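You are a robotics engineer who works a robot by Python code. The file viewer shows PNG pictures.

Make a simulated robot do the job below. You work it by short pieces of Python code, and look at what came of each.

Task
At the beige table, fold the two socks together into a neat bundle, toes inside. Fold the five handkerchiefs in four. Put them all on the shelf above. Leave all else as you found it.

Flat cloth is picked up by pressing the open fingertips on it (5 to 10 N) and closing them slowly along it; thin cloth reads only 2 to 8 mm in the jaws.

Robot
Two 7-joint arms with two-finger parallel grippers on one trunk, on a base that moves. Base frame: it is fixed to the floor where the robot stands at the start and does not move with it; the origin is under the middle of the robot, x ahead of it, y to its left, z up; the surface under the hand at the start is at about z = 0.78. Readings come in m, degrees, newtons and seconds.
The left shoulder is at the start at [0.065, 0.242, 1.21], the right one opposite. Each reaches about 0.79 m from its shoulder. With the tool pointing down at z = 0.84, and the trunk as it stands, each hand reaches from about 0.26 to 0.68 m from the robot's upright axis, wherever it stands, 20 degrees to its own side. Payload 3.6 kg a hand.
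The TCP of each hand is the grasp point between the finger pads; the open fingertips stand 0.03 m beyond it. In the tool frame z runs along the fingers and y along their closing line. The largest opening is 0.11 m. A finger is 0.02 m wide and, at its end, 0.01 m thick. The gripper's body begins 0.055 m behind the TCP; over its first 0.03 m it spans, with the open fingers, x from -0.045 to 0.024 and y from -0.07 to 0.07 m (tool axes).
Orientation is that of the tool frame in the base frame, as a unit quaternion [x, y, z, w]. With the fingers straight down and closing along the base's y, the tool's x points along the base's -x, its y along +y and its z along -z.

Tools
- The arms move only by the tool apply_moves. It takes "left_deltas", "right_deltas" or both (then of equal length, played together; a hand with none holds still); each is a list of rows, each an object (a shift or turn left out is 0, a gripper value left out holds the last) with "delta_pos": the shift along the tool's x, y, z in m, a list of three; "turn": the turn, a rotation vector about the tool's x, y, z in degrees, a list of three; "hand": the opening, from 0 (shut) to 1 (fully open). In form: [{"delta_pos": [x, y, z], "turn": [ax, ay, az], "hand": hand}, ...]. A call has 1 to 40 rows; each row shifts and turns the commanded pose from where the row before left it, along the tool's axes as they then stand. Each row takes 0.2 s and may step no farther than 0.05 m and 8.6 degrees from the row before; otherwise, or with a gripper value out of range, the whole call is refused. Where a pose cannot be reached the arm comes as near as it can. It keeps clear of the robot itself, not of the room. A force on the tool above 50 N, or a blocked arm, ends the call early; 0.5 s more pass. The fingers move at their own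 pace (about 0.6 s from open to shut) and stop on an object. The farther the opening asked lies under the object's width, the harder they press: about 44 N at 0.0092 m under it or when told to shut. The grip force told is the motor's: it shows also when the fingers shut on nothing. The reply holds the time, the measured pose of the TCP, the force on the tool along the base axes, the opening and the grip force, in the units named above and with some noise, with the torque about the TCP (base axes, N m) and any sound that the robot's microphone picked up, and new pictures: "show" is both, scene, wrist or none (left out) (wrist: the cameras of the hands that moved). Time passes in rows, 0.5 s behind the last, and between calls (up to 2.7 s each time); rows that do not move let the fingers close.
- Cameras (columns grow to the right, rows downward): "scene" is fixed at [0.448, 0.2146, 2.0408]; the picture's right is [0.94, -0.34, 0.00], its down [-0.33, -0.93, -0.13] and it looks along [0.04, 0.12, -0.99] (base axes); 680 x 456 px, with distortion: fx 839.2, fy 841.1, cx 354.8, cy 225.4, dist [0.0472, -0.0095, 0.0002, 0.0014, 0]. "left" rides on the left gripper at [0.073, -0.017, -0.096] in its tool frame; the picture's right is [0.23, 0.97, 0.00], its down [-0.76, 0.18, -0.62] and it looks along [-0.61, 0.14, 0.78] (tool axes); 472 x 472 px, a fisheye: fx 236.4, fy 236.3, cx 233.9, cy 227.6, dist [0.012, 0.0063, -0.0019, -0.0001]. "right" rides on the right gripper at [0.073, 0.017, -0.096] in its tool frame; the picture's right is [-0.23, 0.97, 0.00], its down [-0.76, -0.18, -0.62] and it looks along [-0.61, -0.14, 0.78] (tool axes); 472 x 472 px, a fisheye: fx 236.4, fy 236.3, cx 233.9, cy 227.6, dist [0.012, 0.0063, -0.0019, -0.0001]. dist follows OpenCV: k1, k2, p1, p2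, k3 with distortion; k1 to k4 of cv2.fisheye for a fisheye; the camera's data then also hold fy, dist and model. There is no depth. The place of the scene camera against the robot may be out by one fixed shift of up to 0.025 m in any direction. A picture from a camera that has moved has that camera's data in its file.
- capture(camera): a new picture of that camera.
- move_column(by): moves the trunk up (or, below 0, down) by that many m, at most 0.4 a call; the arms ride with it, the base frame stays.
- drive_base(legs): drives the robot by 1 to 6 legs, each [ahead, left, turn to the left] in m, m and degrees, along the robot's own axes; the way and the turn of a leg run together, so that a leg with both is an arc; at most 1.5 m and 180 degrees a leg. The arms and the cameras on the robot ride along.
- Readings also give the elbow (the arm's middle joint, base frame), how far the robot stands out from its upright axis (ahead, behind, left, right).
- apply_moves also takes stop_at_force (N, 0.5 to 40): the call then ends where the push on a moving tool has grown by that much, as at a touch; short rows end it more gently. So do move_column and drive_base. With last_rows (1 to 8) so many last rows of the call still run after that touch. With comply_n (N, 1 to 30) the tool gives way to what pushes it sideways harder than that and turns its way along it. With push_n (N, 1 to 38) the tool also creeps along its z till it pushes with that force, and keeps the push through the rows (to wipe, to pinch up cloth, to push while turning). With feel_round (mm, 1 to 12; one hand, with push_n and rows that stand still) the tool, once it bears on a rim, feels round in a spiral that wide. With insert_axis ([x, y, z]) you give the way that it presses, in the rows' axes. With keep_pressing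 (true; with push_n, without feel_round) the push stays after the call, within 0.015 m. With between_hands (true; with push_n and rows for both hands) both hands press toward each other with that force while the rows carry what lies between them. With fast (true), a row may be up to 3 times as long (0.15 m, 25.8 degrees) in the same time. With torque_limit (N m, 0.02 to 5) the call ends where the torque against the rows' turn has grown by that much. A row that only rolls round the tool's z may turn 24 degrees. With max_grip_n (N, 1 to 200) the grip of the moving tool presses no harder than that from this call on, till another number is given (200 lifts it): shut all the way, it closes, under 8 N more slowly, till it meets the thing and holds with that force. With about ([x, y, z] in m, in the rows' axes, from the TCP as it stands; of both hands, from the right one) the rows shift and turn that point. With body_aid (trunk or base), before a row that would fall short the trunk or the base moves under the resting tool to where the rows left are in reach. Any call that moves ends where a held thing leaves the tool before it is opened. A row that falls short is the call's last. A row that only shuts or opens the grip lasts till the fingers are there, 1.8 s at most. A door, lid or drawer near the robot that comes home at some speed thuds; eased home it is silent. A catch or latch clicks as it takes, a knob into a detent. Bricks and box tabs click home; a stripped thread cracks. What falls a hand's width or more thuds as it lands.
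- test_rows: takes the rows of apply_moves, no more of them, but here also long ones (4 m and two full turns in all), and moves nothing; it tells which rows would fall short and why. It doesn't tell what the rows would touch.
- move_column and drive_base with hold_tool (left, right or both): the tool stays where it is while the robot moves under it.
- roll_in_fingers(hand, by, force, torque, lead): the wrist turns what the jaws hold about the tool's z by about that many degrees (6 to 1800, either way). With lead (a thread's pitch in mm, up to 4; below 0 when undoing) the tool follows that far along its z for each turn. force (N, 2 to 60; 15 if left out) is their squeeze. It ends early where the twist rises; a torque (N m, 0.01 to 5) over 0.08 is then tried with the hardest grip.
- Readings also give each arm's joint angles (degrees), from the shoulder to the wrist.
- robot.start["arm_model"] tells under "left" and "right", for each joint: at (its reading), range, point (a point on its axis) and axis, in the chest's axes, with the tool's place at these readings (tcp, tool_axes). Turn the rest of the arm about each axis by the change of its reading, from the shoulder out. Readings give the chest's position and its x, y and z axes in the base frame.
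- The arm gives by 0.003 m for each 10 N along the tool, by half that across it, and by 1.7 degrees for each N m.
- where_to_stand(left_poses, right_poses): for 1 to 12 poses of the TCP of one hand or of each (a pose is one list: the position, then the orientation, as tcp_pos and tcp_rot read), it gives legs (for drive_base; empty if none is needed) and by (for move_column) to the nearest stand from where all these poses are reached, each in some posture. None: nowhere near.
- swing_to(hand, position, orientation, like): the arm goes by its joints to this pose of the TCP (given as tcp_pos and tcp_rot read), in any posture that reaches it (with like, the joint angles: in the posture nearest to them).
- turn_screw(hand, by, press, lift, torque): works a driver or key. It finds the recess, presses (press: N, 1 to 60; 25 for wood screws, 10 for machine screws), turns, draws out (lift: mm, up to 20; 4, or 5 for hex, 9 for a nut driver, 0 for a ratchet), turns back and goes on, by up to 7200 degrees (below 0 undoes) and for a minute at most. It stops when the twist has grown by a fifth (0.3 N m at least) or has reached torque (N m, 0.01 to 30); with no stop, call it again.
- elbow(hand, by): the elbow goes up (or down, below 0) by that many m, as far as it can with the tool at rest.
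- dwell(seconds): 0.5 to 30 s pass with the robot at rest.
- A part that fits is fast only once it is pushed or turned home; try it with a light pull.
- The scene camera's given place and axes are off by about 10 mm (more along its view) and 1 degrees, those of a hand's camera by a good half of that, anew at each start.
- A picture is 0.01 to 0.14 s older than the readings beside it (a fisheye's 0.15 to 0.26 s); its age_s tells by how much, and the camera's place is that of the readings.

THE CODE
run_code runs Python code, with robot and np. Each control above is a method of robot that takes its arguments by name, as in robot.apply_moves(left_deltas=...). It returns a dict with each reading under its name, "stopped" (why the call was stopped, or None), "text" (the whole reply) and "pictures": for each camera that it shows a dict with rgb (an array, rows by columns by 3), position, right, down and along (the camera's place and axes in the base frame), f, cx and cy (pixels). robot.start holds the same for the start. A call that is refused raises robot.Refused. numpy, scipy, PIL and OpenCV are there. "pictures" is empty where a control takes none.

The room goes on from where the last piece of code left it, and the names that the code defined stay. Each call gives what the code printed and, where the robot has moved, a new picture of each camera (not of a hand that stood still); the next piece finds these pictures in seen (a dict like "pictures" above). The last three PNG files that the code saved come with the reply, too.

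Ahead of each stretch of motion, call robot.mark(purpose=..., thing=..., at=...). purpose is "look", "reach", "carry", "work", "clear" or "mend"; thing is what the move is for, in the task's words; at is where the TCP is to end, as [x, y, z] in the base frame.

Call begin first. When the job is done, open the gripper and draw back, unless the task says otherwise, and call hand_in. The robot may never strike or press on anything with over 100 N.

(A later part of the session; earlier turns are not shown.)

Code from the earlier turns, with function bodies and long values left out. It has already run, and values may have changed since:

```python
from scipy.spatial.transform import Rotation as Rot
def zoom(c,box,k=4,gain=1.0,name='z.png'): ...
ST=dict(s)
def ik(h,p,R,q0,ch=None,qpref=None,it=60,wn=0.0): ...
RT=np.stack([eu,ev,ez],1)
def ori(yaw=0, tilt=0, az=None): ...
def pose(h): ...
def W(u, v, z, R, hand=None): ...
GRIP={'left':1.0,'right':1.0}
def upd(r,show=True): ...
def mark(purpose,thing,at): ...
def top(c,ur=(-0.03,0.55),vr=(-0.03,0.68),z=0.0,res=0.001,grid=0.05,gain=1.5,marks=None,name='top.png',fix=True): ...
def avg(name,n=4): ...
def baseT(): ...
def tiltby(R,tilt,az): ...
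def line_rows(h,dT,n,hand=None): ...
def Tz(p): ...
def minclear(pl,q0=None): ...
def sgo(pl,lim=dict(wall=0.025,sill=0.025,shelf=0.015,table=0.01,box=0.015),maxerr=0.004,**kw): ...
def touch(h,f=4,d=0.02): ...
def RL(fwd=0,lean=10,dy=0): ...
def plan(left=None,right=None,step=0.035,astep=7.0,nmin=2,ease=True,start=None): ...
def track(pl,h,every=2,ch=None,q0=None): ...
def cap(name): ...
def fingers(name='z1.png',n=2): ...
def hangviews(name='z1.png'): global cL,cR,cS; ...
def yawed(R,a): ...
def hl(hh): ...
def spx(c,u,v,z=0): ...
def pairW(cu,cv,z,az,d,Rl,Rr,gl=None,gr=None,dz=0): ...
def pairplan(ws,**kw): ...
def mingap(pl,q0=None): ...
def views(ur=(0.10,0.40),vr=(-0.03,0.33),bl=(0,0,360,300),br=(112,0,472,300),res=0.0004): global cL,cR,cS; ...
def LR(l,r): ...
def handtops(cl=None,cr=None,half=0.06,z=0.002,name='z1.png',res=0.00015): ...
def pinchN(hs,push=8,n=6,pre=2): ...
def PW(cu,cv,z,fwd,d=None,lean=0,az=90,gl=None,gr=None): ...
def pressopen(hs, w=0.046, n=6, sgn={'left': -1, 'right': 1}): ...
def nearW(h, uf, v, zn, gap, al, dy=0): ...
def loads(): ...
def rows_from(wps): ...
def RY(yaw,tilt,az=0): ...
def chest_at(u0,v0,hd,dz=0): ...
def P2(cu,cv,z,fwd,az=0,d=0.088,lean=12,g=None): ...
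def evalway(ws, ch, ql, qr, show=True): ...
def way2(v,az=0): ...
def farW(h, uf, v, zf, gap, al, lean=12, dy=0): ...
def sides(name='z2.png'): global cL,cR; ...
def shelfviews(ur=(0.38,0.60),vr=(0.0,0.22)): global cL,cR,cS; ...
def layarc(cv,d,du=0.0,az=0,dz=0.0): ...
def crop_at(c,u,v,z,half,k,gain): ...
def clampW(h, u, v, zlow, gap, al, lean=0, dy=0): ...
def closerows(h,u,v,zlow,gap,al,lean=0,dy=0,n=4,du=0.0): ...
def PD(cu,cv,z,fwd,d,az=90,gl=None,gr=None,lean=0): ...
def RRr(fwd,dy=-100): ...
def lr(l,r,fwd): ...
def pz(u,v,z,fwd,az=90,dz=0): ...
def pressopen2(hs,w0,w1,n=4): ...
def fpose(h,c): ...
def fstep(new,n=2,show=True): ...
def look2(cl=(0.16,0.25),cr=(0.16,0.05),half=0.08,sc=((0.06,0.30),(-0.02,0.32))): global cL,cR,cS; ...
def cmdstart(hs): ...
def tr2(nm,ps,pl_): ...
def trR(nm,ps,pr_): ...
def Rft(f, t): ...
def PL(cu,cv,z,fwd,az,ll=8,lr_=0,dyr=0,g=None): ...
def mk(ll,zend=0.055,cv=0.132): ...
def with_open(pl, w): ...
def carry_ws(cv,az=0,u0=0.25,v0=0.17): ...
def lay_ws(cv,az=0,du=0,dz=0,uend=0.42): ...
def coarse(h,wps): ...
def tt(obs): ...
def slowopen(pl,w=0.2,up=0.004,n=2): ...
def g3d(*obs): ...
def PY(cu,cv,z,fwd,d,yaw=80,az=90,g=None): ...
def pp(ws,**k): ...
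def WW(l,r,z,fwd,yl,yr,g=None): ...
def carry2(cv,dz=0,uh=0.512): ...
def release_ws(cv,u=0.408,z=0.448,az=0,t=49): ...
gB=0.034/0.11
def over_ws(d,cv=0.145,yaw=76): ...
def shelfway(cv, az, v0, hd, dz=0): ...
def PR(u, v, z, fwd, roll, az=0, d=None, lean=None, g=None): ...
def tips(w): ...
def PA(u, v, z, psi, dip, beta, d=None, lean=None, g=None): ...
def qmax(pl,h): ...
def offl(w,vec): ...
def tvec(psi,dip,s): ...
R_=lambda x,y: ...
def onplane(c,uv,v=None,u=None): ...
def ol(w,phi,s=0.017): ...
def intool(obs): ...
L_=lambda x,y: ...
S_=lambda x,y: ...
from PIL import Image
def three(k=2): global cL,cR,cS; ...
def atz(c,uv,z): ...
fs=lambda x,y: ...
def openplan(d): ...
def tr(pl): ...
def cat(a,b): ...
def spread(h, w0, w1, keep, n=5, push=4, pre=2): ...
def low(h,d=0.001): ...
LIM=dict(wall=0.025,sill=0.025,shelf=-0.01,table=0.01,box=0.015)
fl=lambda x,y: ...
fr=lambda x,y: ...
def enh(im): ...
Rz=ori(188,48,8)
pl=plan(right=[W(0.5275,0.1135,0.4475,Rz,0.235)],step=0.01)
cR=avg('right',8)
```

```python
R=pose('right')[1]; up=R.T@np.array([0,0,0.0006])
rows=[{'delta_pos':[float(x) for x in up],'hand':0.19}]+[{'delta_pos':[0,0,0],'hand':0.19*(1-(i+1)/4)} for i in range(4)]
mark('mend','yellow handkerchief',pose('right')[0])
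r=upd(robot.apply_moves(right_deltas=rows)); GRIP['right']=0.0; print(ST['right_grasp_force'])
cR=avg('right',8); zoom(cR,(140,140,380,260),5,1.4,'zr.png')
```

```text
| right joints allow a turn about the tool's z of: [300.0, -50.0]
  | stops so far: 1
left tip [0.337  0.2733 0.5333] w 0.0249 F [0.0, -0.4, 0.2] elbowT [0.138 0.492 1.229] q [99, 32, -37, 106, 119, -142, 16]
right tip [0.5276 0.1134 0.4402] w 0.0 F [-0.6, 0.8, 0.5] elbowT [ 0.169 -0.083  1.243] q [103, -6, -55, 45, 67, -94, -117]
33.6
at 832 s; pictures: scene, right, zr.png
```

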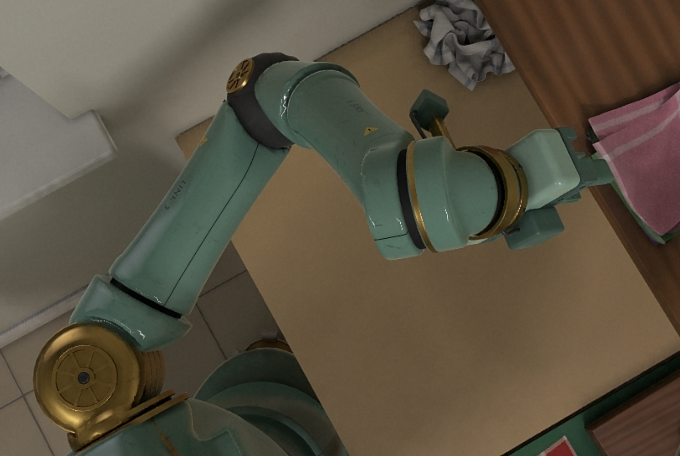

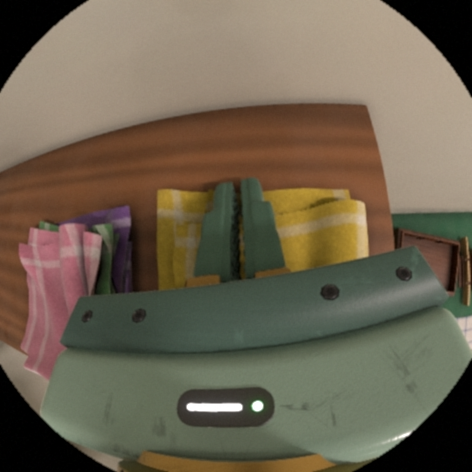

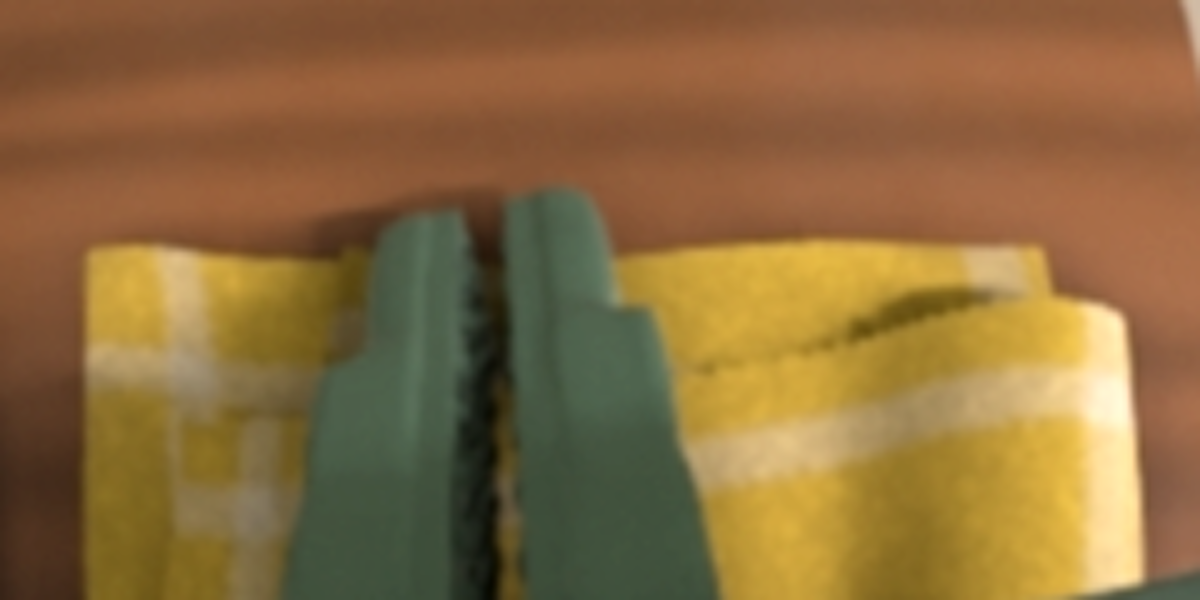

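```python
Rz2=tiltby(Rz,1.2,98)   # fingers lean a little to the left: the right finger comes lower
print((RT.T@Rz2[:,1]).round(3))
pl=plan(right=[W(0.529,0.109,0.447,Rz,0.15),W(0.5325,0.0985,0.4445,Rz2,0.32)],step=0.006); print(minclear(pl))
mark('mend','yellow handkerchief',pl['right']['p'][-1])
r=sgo(pl,lim=LIM,quiet=True); tq0=np.array(ST['right_torque']) if 'right_torque' in ST else None; f0=np.array(ST['right_force']); print([k for k in ST if k.startswith('right')],tq0,f0)
r=upd(robot.apply_moves(right_deltas=line_rows('right',[0,0,-0.008],6),stop_at_force=4))
print(r['text'])
cR=avg('right',8); zoom(cR,(140,140,380,260),5,1.4,'zr.png')
```

```text
[ 0.139 -0.99  -0.021]
({'wall': (0.469, 'body', 'right'), 'sill': (0.646, 'body', 'right'), 'shelf': (0.034, 'body', 'right'), 'box': (0.368, 'upper', 'right'), 'table': (0.363, 'upper', 'right')}, np.float64(8.704934183160351e-05))
['right_tcp_pos', 'right_tcp_rot', 'right_force', 'right_ft_torque', 'right_width', 'right_grasp_force', 'right_joint angles', 'right_elbow', "right joints allow a turn about the tool's z of", 'right_mean force', 'right hand out of reach, approached as far as the arm can'] None [-0.9  0.4  0.5]
STOPPED: stopped in row 6 (right hand): the force on the tool changed by as much as was asked; the commanded pose now lies on the row's line, as far along as the tool got
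  | right joints allow a turn about the tool's z of: [310.0, -50.0]
  | stops so far: 1
  | stopped in row 6 (right hand): the force on the tool changed by as much as was asked; the commanded pose now lies on the row's line, as far along as the tool got
left tip [0.3367 0.2731 0.5334] w 0.0249 F [-0.1, -0.1, 0.1] elbowT [0.138 0.492 1.229] q [99, 32, -37, 106, 119, -142, 16]
right tip [0.5322 0.0991 0.4393] w 0.035 F [0.3, 0.4, 3.0] elbowT [ 0.171 -0.095  1.24 ] q [102, -4, -54, 46, 68, -94, -117]
time: 835.2
left_tcp_pos: [0.6698, 0.2749, 1.333]
left_tcp_rot: [0.617, 0.668, 0.247, 0.334]
left_force: [-0.1, -0.1, 0.1]
left_ft_torque: [0.02, -0.02, -0.01]
left_width: 0.0249
left_grasp_force: 0.0
left_joint angles: [99.0, 31.6, -36.8, 106.5, 119.0, -141.8, 15.8]
left_elbow: [0.4589, 0.4539, 1.229]
right_tcp_pos: [0.8935, 0.1271, 1.2394]
right_tcp_rot: [0.904, 0.134, 0.4, -0.072]
right_force: [0.3, 0.4, 3.0]
right_ft_torque: [-0.04, 0.04, -0.04]
right_width: 0.035
right_grasp_force: 0.1
right_joint angles: [102.1, -4.1, -53.8, 46.5, 67.5, -93.6, -117.3]
right_elbow: [0.592, -0.1181, 1.24]
right joints allow a turn about the tool's z of: [310.0, -50.0]
trunk travel left (down, up): [-0.315, 0.448]
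robot x, y, heading: [0.1869, 0.0106, 9.8]
stands out: [0.75, 0.32, 0.47, 0.3]
chest position: [0.2364, 0.0197, 1.2017]
chest axes: [[0.9763, 0.1696, -0.1346], [-0.1712, 0.9852, -0.0001], [0.1326, 0.0231, 0.9909]]
stops so far: 1
stopped in row 6 (right hand): the force on the tool changed by as much as was asked; the commanded pose now lies on the row's line, as far along as the tool got
at 835 s; pictures: scene, right, zr.png
```

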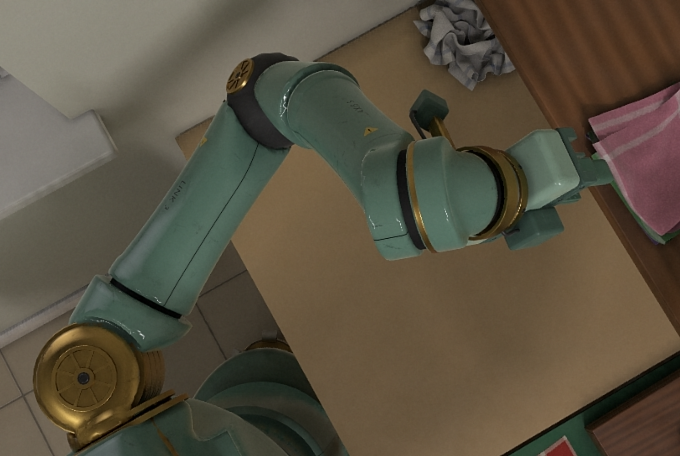

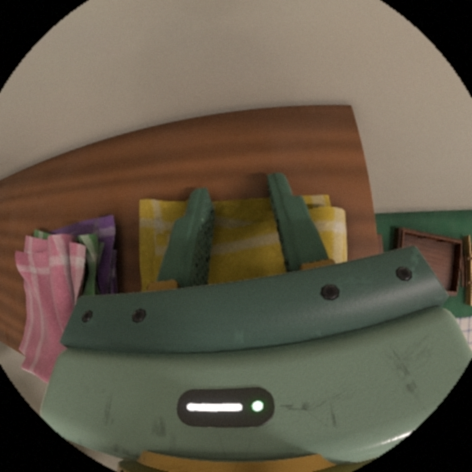

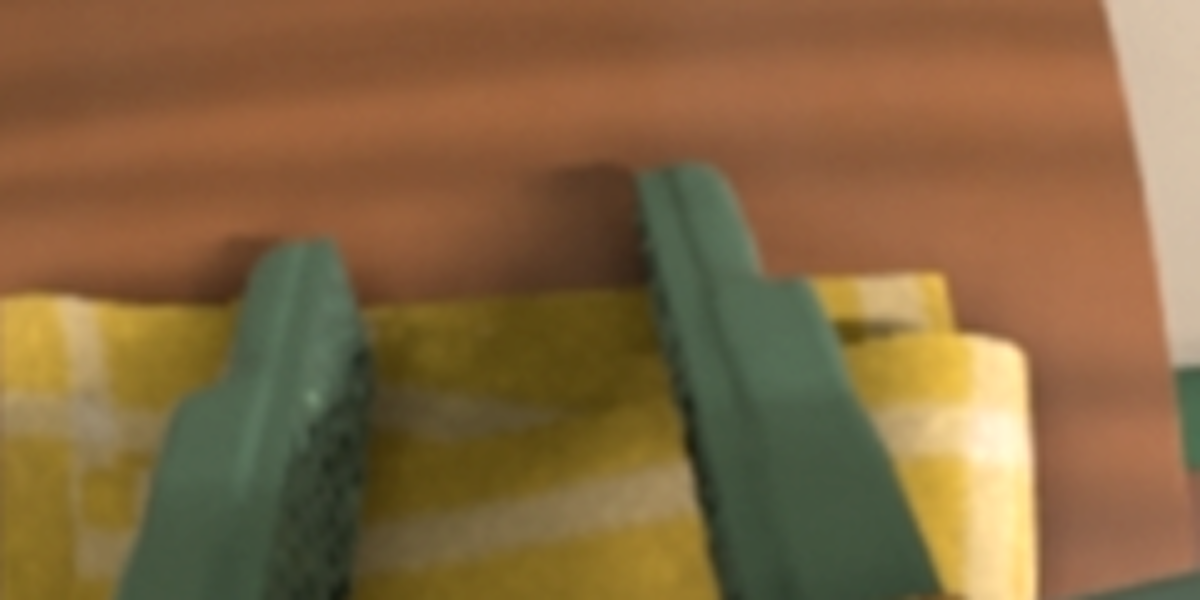

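```python
p,R=pose('right'); R3=tiltby(R,-0.8,98); t0=p+0.03*R[:,2]
dr=np.degrees(Rot.from_matrix(R.T@R3).as_rotvec()); dp=R.T@((t0-0.03*R3[:,2])-p+np.array([0,0,-0.0005]))
n=5; dw=0.022; y=R3[:,1].copy(); y[2]=0; y/=np.linalg.norm(y); st_=R3.T@(-y*dw/2/n)
rows=[{'delta_pos':[float(x) for x in dp],'turn':[float(x) for x in dr]},{'delta_pos':[0,0,0]}]+[{'delta_pos':[float(x) for x in st_],'hand':(0.0352+dw*(i+1)/n)/0.11} for i in range(n)]
mark('mend','yellow handkerchief',p)
r=upd(robot.apply_moves(right_deltas=rows)); GRIP['right']=0.0572/0.11; print(ST['right_ft_torque'])
cR=avg('right',8); zoom(cR,(120,140,380,270),5,1.4,'zr.png')
im=top(cR,(0.46,0.58),(0.02,0.20),z=0.435,res=0.00015,grid=0.01,gain=1.4,name='z1.png',fix=False)
```

```text
| right joints allow a turn about the tool's z of: [300.0, -50.0]
  | stops so far: 1
left tip [0.3367 0.2731 0.5335] w 0.0249 F [0.1, -0.4, 0.1] elbowT [0.138 0.492 1.229] q [99, 32, -37, 106, 119, -142, 16]
right tip [0.5301 0.11   0.4393] w 0.0569 F [0.5, 0.1, 2.9] elbowT [ 0.168 -0.083  1.245] q [103, -6, -54, 44, 67, -93, -117]
[-0.07, 0.02, -0.08]
at 837 s; pictures: scene, right, zr.png, z1.png
```

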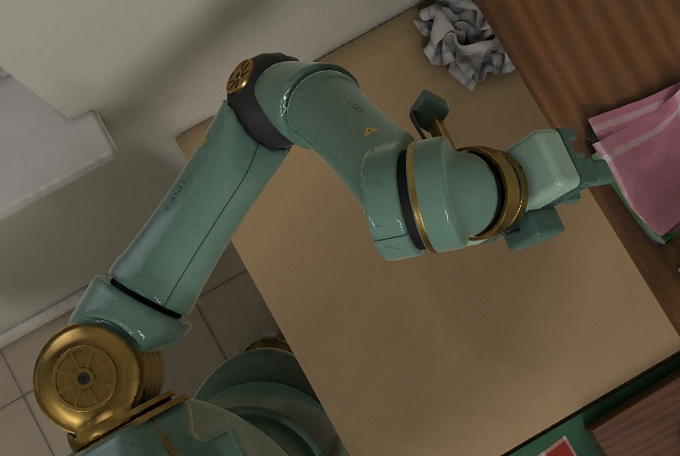

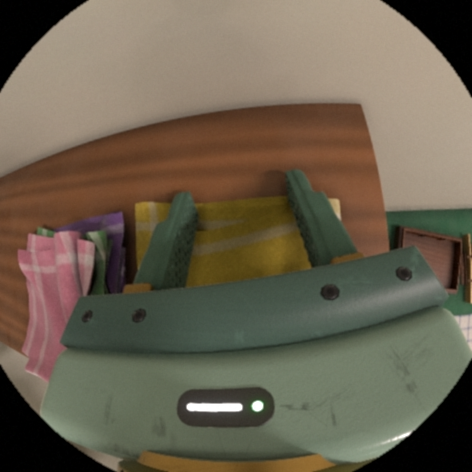

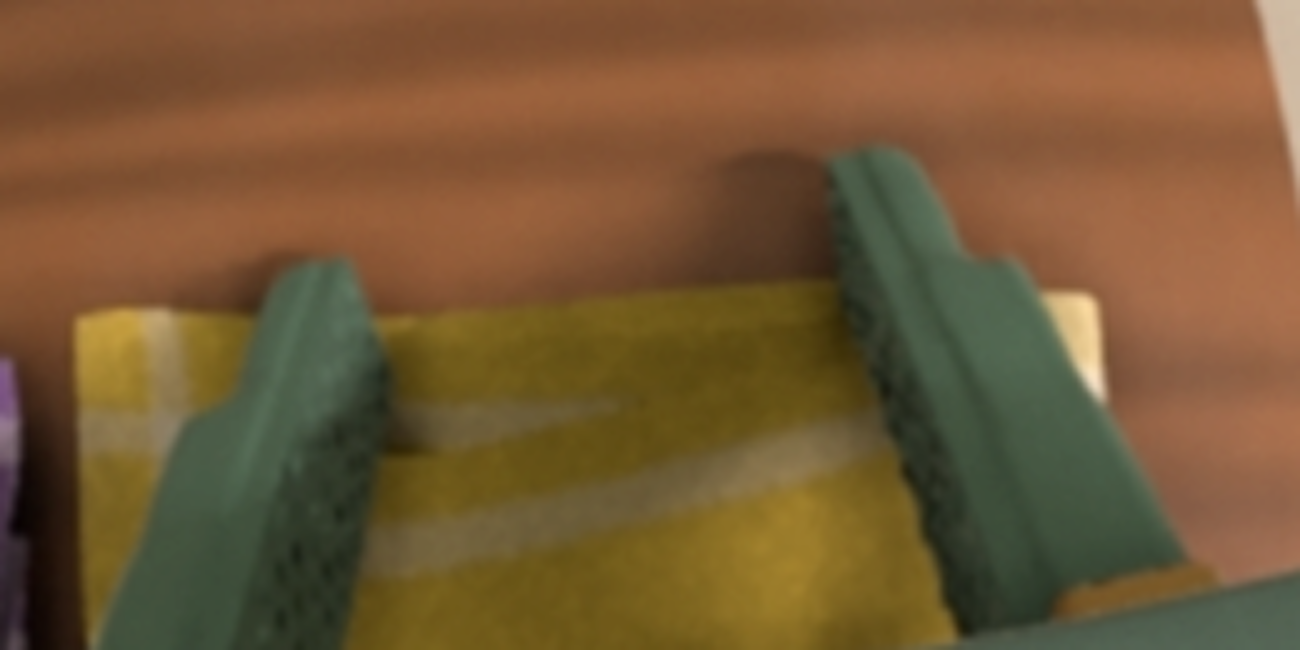

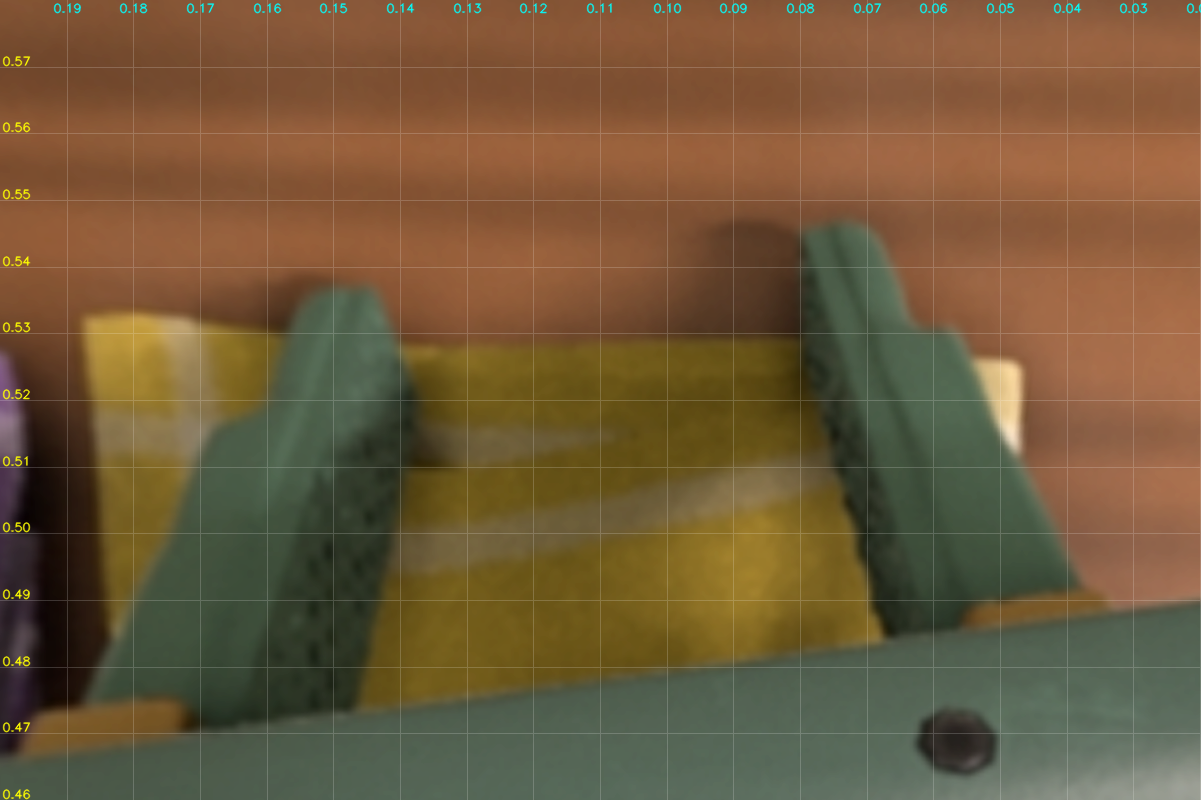

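```python
pl=plan(right=[W(0.527,0.110,0.455,Rz),W(0.505,0.112,0.475,Rz)],step=0.012); print(minclear(pl))
mark('clear','yellow handkerchief',pl['right']['p'][-1])
r=sgo(pl,lim=LIM)
cR=avg('right',8); zoom(cR,(130,140,370,290),5.4,1.4,'zr.png')
im=top(cR,(0.44,0.56),(0.02,0.22),z=0.435,res=0.00015,grid=0.01,gain=1.4,name='z1.png',fix=False)
cL=avg('left',8); zoom(cL,(190,150,270,250),9,1.7,'zl.png')
```

```text
({'wall': (0.47, 'body', 'right'), 'sill': (0.647, 'body', 'right'), 'shelf': (0.034, 'body', 'right'), 'box': (0.369, 'upper', 'right'), 'table': (0.363, 'upper', 'right')}, np.float64(9.336031110373543e-05))
  | right joints allow a turn about the tool's z of: [300.0, -60.0]
  | stops so far: 1
left tip [0.3369 0.2731 0.5333] w 0.0249 F [0.0, -0.4, 0.2] elbowT [0.138 0.492 1.229] q [99, 32, -37, 106, 119, -142, 16]
right tip [0.5055 0.1116 0.4744] w 0.057 F [-0.1, 0.5, 0.2] elbowT [ 0.168 -0.09   1.255] q [105, -5, -52, 50, 71, -102, -112]
at 838 s; pictures: scene, right, zr.png, z1.png, zl.png
```

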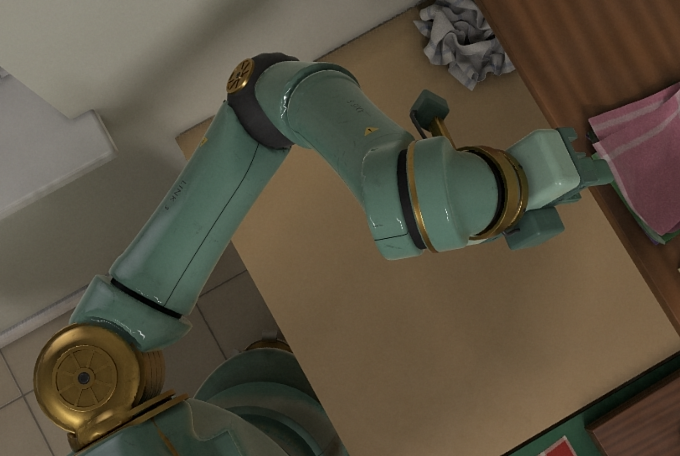

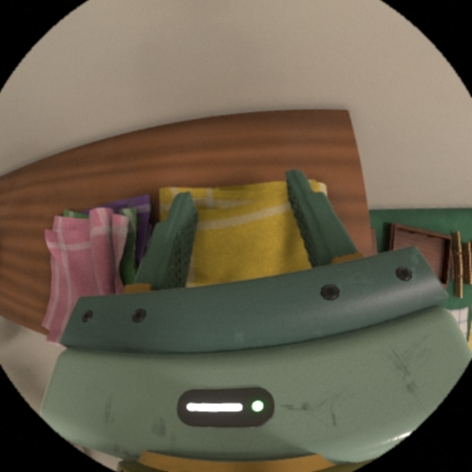

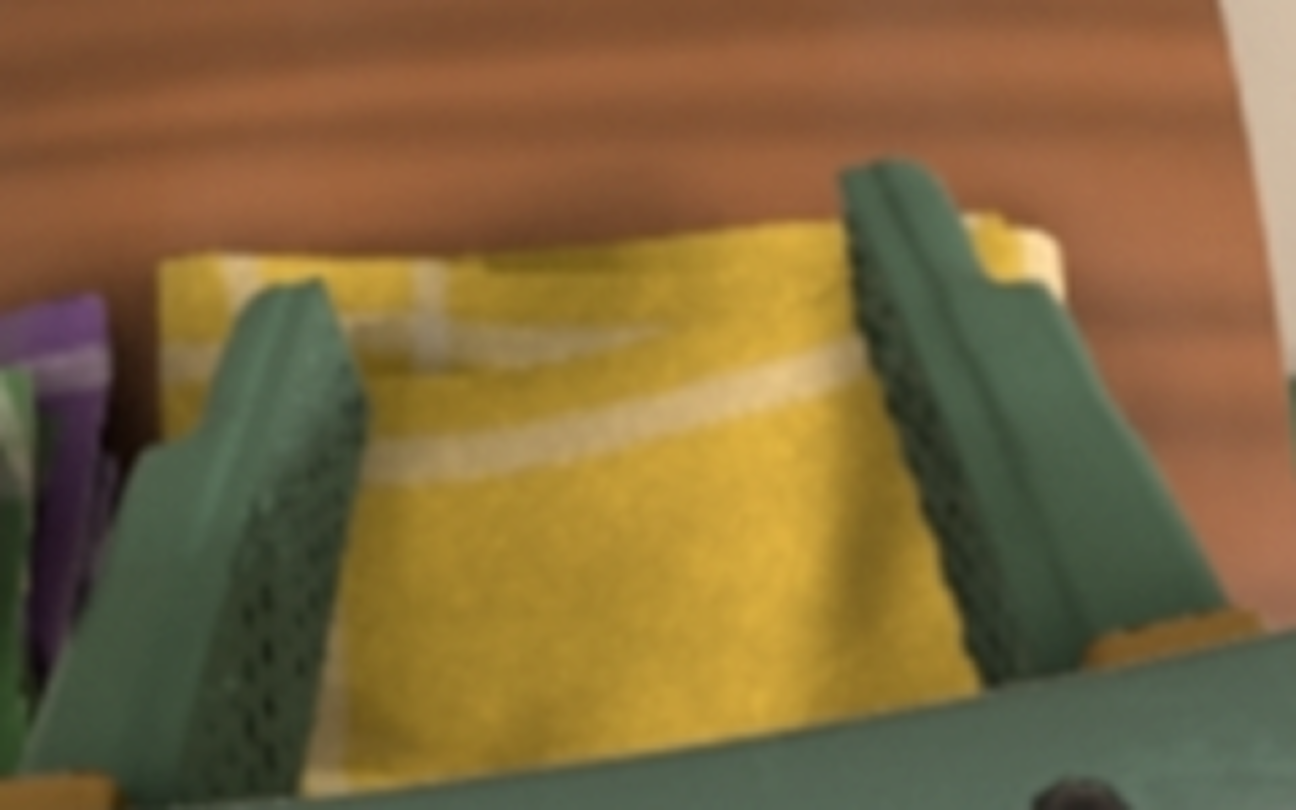

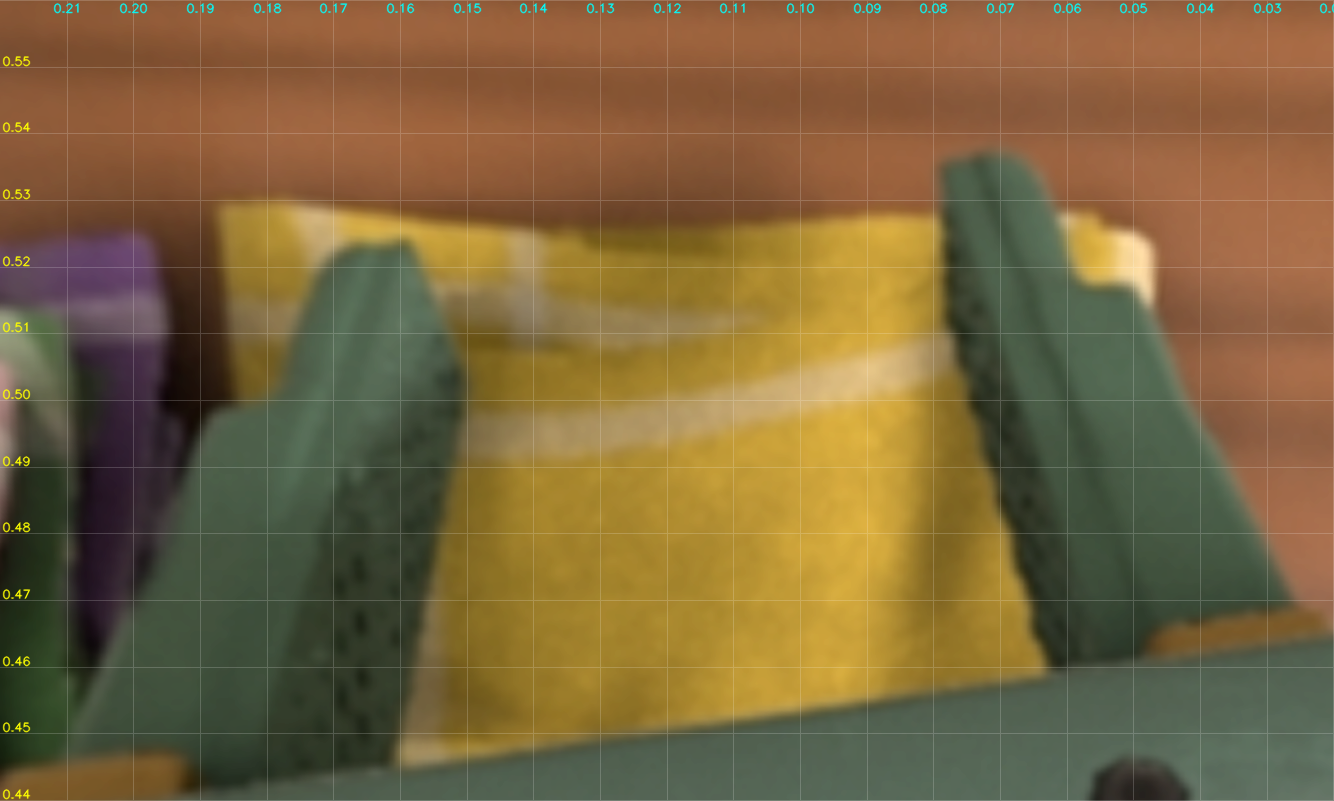

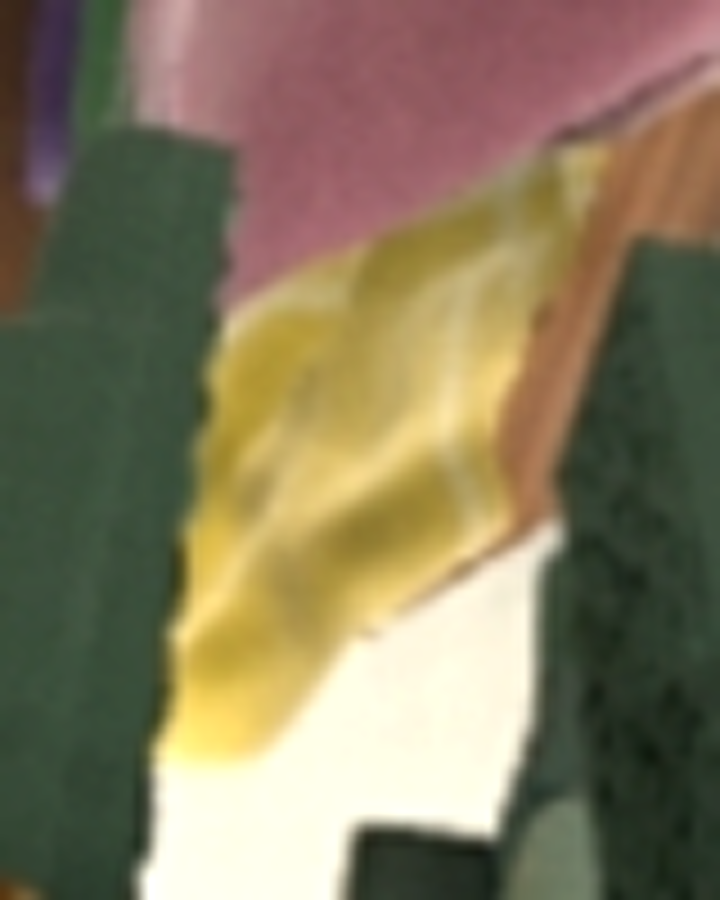

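```python
for _ in range(2): cap('scene')
cS=avg('scene',8)
top(cS,(0.37,0.56),(0.43,0.66),z=0.003,res=0.0002,grid=0.02,gain=2.2,name='top.png',fix=False)
print(Tz(cS['position']), baseT(), ST['chest position'])
```

```text
[0.09317098 0.25498972 1.24748721] [-0.20589274  0.10112046  0.        ] [0.2367, 0.0197, 1.2017]
at 838 s; pictures: top.png
```

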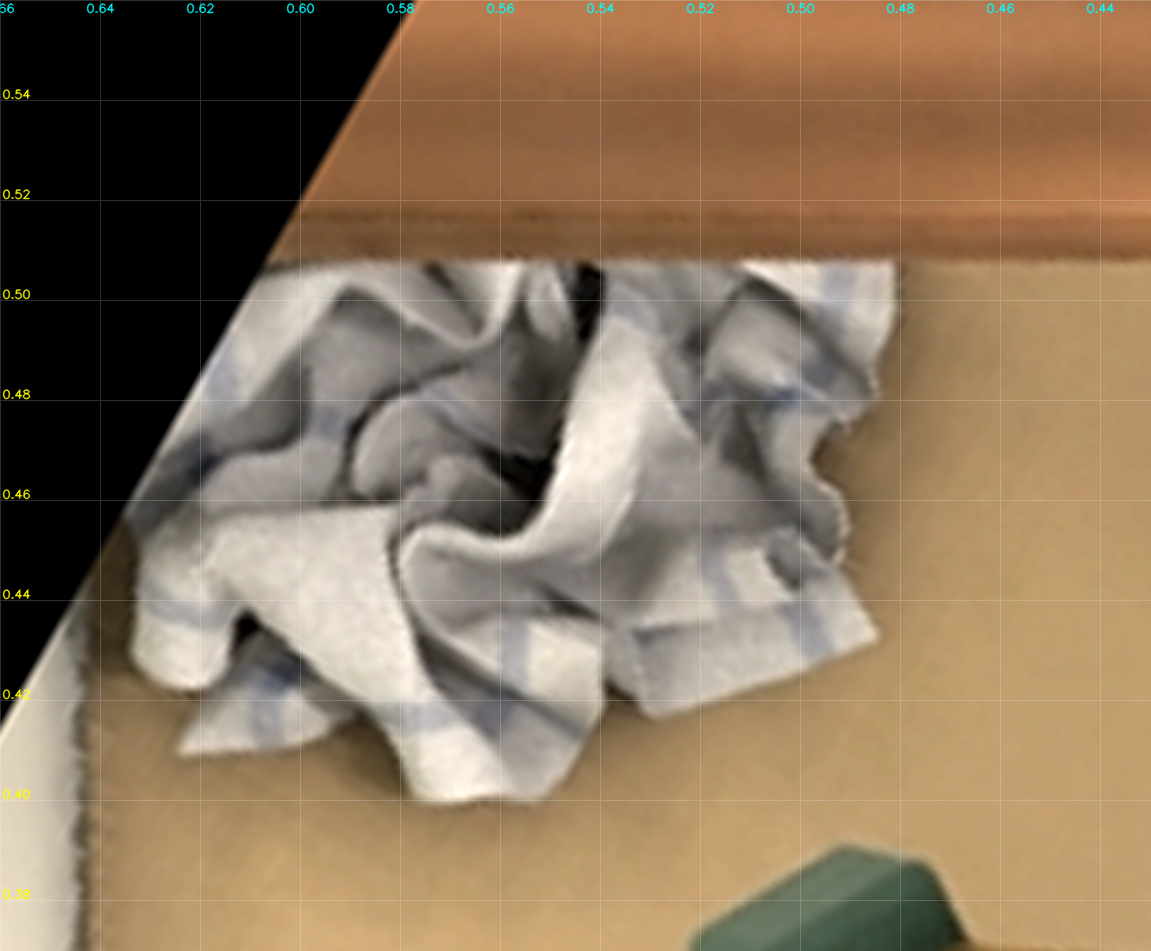

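```python
for yw,tl in ((60,12),(60,18),(50,14)):
    Lw=[W(0.28,0.245,0.44,RL(38,8),0.26),W(0.24,0.25,0.27,ori(-58,14,0),0.28),W(0.285,0.335,0.105,ori(-5,8,0),0.3),W(0.385,0.445,0.06,ori(yw-15,tl,yw-25),gB),W(0.428,0.485,0.04,ori(yw,tl),gB)]
    Rw=[W(0.43,0.10,0.515,ori(165,48,12),0.45),W(0.31,0.07,0.51,ori(130,46,15),0.38),W(0.245,0.05,0.37,ori(112,30,15),gB),W(0.24,0.05,0.24,ori(110,14,15),gB),W(0.245,0.055,0.16,ori(112,6,15),gB)]
    pl=plan(left=Lw,right=Rw,step=0.04,astep=8); print(yw,tl,minclear(pl),mingap(pl),len(pl['left']['rows']),tr(pl)[:300])
    track(pl,'left',every=6)
    pl2=plan(left=Lw+[W(0.442,0.502,0.004,ori(yw,tl),gB)],step=0.04,astep=8); track(pl2,'left',every=len(pl2['left']['rows'])); print(tr(pl2)[:300])
```

```text
60 12 ({'wall': (0.022, 'upper', 'left'), 'sill': (0.052, 'upper', 'left'), 'shelf': (0.059, 'finger', 'right'), 'box': (0.146, 'finger', 'right'), 'table': (0.118, 'body', 'left')}, np.float64(7.708545189656984e-05)) (0.07, 'body', 'body') 29 every row is in reach
0 [  99.   32.  -37.  106.  119. -142.   16.] [0.138 0.492 1.228] 0.18 0.088 0.0
6 [  99.   38.  -57.  123.  130. -138.   42.] [0.123 0.517 1.221] 0.167 0.063 0.0
12 [  87.   41.  -72.  121.  122. -126.   72.] [0.116 0.526 1.162] 0.128 0.054 0.0
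18 [  68.   48.  -69.  109.  100. -109.   84.] [0.069 0.555 1.095] 0.06 0.025 0.0
24 [  66.   46.  -67.   87.   90. -100.  101.] [0.071 0.549 1.086] 0.058 0.031 0.0
0 [  99.   32.  -37.  106.  119. -142.   16.] [0.138 0.492 1.228] 0.18 0.088 0.0
31 [ 75.  18. -65.  16.  80. -79.  82.] [0.148 0.417 1.091] 0.164 0.094 0.0002
every row is in reach
60 18 ({'wall': (0.02, 'upper', 'left'), 'sill': (0.046, 'upper', 'left'), 'shelf': (0.059, 'finger', 'right'), 'box': (0.146, 'finger', 'right'), 'table': (0.114, 'body', 'left')}, np.float64(5.914743636354059e-05)) (0.07, 'body', 'body') 29 every row is in reach
0 [  99.   32.  -37.  106.  119. -142.   16.] [0.138 0.492 1.228] 0.18 0.088 0.0
6 [  99.   38.  -57.  123.  130. -138.   42.] [0.123 0.517 1.221] 0.167 0.063 0.0
12 [  87.   41.  -72.  121.  121. -126.   72.] [0.115 0.526 1.162] 0.128 0.054 0.0
18 [  68.   48.  -69.  108.   99. -109.   84.] [0.069 0.555 1.095] 0.06 0.025 0.0
24 [ 64.  47. -67.  92.  83. -98. 104.] [0.063 0.555 1.082] 0.048 0.025 0.0
0 [  99.   32.  -37.  106.  119. -142.   16.] [0.138 0.492 1.228] 0.18 0.088 0.0
31 [ 70.  25. -66.  34.  73. -82.  96.] [0.13  0.451 1.075] 0.132 0.103 0.0001
every row is in reach
50 14 ({'wall': (0.021, 'upper', 'left'), 'sill': (0.048, 'upper', 'left'), 'shelf': (0.059, 'finger', 'right'), 'box': (0.146, 'finger', 'right'), 'table': (0.117, 'body', 'left')}, np.float64(5.079296158494593e-05)) (0.071, 'body', 'body') 27 every row is in reach
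0 [  99.   32.  -37.  106.  119. -142.   16.] [0.138 0.492 1.228] 0.18 0.088 0.0
6 [  99.   38.  -57.  123.  130. -138.   43.] [0.123 0.517 1.221] 0.167 0.063 0.0
12 [  86.   41.  -72.  121.  121. -126.   72.] [0.114 0.527 1.159] 0.125 0.053 0.0
18 [  68.   48.  -69.  108.   99. -108.   85.] [0.068 0.556 1.094] 0.059 0.024 0.0
24 [ 65.  44. -65.  78.  84. -94.  95.] [0.076 0.541 1.08 ] 0.062 0.039 0.0
0 [  99.   32.  -37.  106.  119. -142.   16.] [0.138 0.492 1.228] 0.18 0.088 0.0
30 [ 71.  26. -65.  33.  77. -81.  81.] [0.129 0.455 1.077] 0.13 0.088 0.0001
every row is in reach
at 838 s; pictures: scene
```

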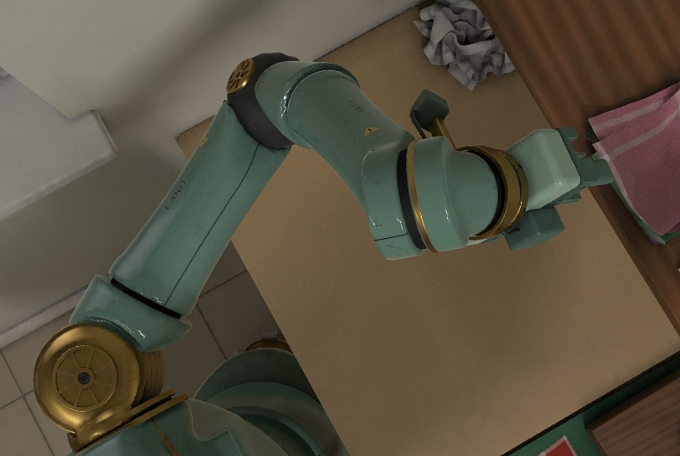

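```python
yw,tl=58,14
Lw=[W(0.28,0.24,0.44,RL(38,8),0.26),W(0.245,0.235,0.27,ori(-58,12,0),0.28),W(0.31,0.28,0.10,ori(-10,6,0),0.3),W(0.40,0.39,0.06,ori(35,9,25),gB),W(0.428,0.484,0.04,ori(yw,tl),gB)]
Rw=[W(0.43,0.10,0.515,ori(165,48,12),0.45),W(0.31,0.06,0.51,ori(130,46,15),0.38),W(0.245,0.04,0.37,ori(112,30,15),gB),W(0.24,0.04,0.24,ori(110,14,15),gB),W(0.245,0.05,0.16,ori(112,6,15),gB)]
pl=plan(left=Lw,right=Rw,step=0.04,astep=8); print(minclear(pl),mingap(pl),len(pl['left']['rows']),tr(pl)[:300])
mark('reach','white handkerchief',pl['left']['p'][-1])
r=sgo(pl,lim=dict(wall=0.033,sill=0.03,shelf=0.03,table=0.01,box=0.015))
cL=avg('left',5); zoom(cL,(110,60,360,260),4.8,1.8,'zl.png')
top(cL,(0.38,0.54),(0.44,0.60),z=0.002,res=0.00018,grid=0.01,gain=2.0,name='z1.png',fix=False); print(Tz(cL['position']))
```

```text
({'wall': (0.07, 'upper', 'left'), 'sill': (0.096, 'upper', 'left'), 'shelf': (0.059, 'finger', 'right'), 'box': (0.143, 'finger', 'right'), 'table': (0.117, 'body', 'left')}, np.float64(2.7806519575554867e-05)) (0.067, 'body', 'body') 28 every row is in reach
  | left joints allow a turn about the tool's z of: [270.0, -70.0]
  | right joints allow a turn about the tool's z of: [170.0, -200.0]
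  | stops so far: 1
left tip [0.4277 0.4833 0.0403] w 0.0339 F [0.1, 0.1, 0.5] elbowT [0.119 0.487 1.087] q [72, 32, -68, 50, 83, -93, 103]
right tip [0.2452 0.0505 0.1597] w 0.036 F [0.1, 0.1, 0.5] elbowT [ 0.151 -0.23   1.112] q [80, 22, -76, 107, 112, -123, 11]
[0.3895549  0.39505868 0.1490842 ]
at 844 s; pictures: scene, right, left, zl.png, z1.png
```

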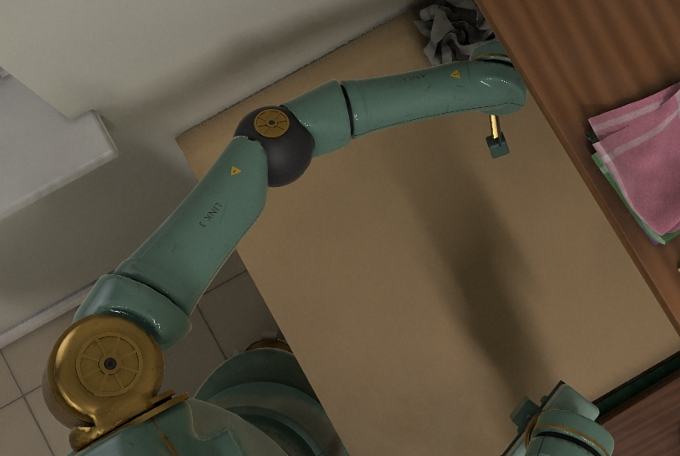

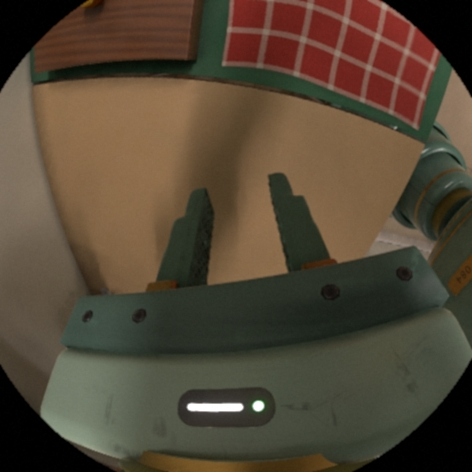

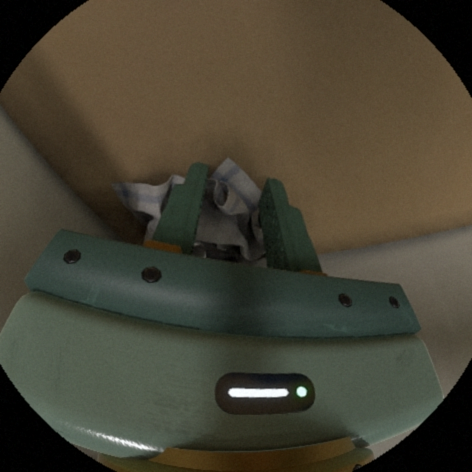

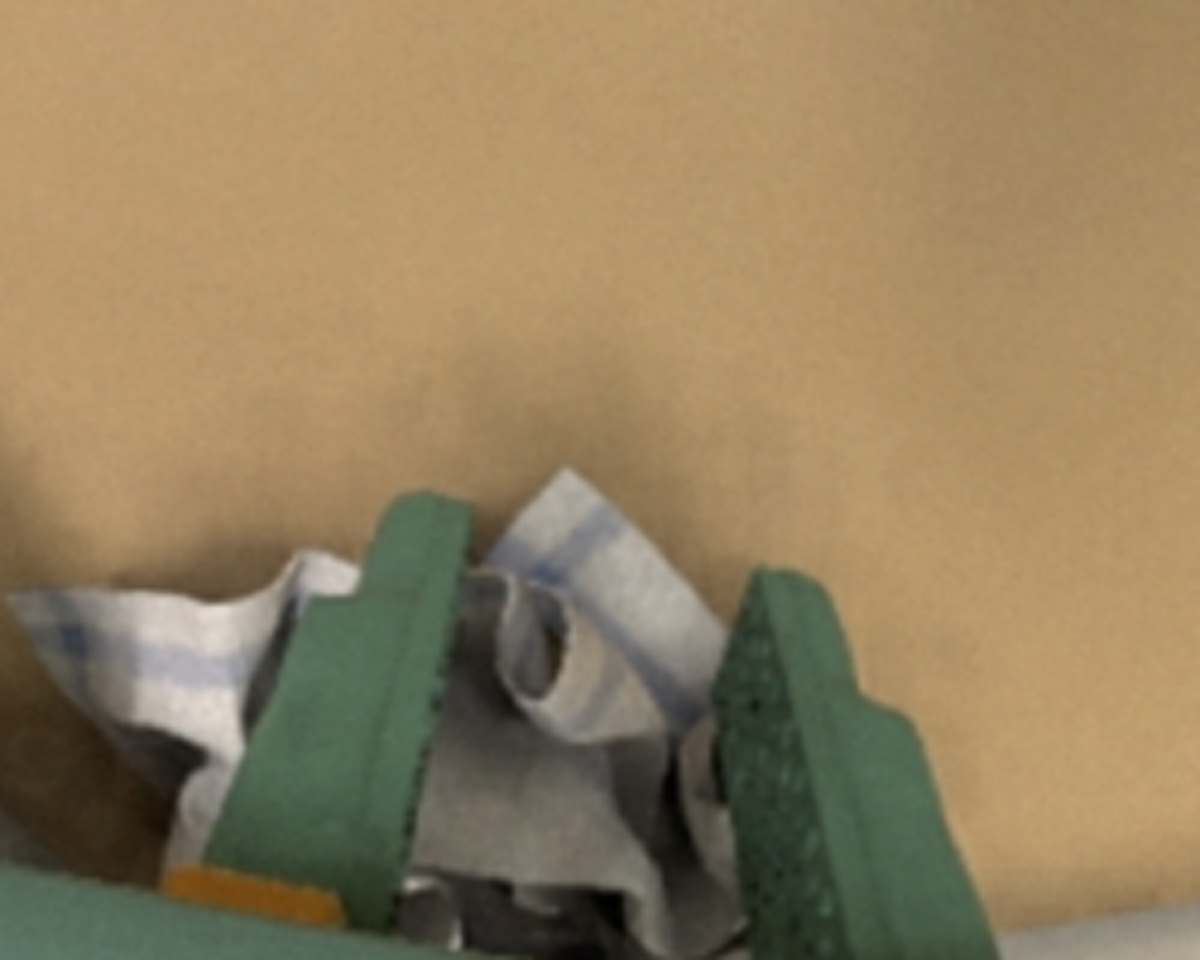

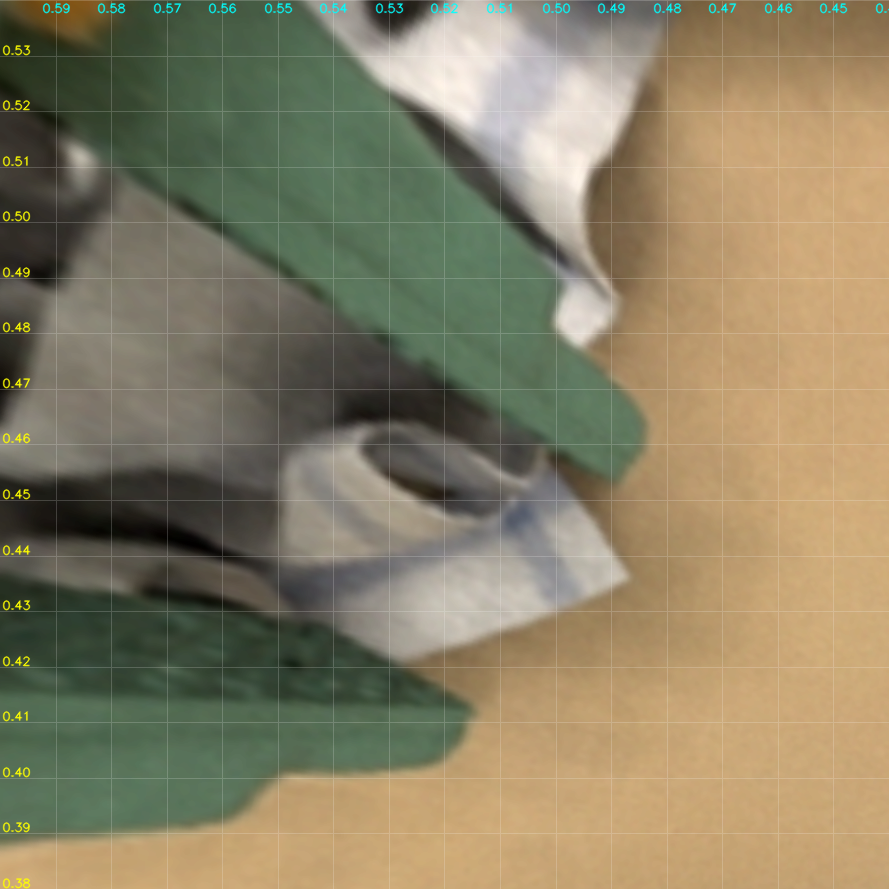

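```python
Rw0=ori(60,13); P0=W(0.4415,0.4992,0.0075,Rw0,0.0)
pl=plan(left=[W(0.436,0.491,0.022,Rw0,0.05),P0],step=0.015); print(minclear(pl),tr(pl)[:200]); track(pl,'left',every=len(pl['left']['rows']))
zc=0.0035
st={'left':W(0.4415,0.4992,zc,Rw0)[:2]}
dws=[W(0.405,0.425,zc,ori(56,13)),W(0.33,0.335,zc,ori(44,12)),W(0.22,0.275,zc,ori(28,11)),W(0.115,0.245,zc,ori(20,10))]
pd=plan(left=dws,step=0.028,start=st); q0={'left':ik('left',*st['left'],np.array(ST['left_joint angles'],float),it=100)[0]}
print(minclear(pd,q0),len(pd['left']['rows'])); track(pd,'left',every=3,q0=q0['left'])
```

```text
({'wall': (0.094, 'upper', 'left'), 'sill': (0.112, 'upper', 'left'), 'shelf': (0.093, 'fore', 'left'), 'box': (0.389, 'cam', 'left'), 'table': (0.085, 'body', 'left')}, np.float64(0.00018300704679518915)) every row is in reach
0 [ 72.  32. -68.  50.  83. -93. 103.] [0.119 0.486 1.087] 0.112 0.094 0.0
5 [ 73.  22. -67.  26.  80. -82.  89.] [0.14  0.437 1.086] 0.147 0.098 0.0
({'wall': (0.06, 'upper', 'left'), 'sill': (0.035, 'upper', 'left'), 'shelf': (0.114, 'fore', 'left'), 'box': (0.231, 'body', 'left'), 'table': (0.081, 'body', 'left')}, np.float64(0.00014634948208106012)) 18
0 [ 73.  21. -67.  24.  80. -81.  88.] [0.142 0.432 1.085] 0.151 0.098 0.0001
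3 [ 68.  29. -69.  51.  80. -90. 106.] [0.118 0.472 1.068] 0.113 0.108 0.0001
6 [ 65.  33. -72.  72.  81. -97. 119.] [0.101 0.49  1.056] 0.092 0.09 0.0
9 [  62.   36.  -75.   90.   81. -101.  126.] [0.087 0.502 1.047] 0.077 0.078 0.0
12 [  59.   38.  -78.  106.   79. -105.  131.] [0.071 0.515 1.038] 0.057 0.065 0.0
15 [  55.   40.  -83.  120.   77. -110.  138.] [0.057 0.52  1.028] 0.042 0.06 0.0
18 [  53.   39.  -87.  129.   75. -115.  146.] [0.048 0.519 1.016] 0.035 0.061 0.0
at 844 s; pictures: scene
```

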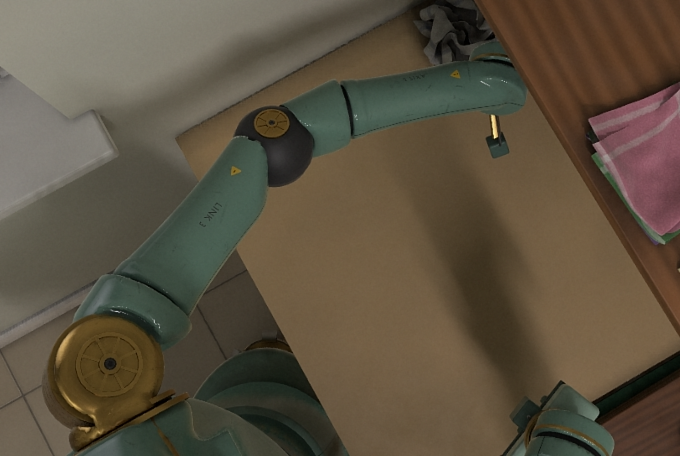

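```python
mark('reach','white handkerchief',pl['left']['p'][-1])
r=sgo(pl,quiet=True)
r=touch('left',3,0.008)
cL=avg('left',5); zoom(cL,(150,110,330,250),6.5,2.0,'zl.png')
```

```text
left touch: tip [0.4414 0.4996 0.0039] F [0.4, 1.0, 1.5] stopped
at 847 s; pictures: scene, left, zl.png
```

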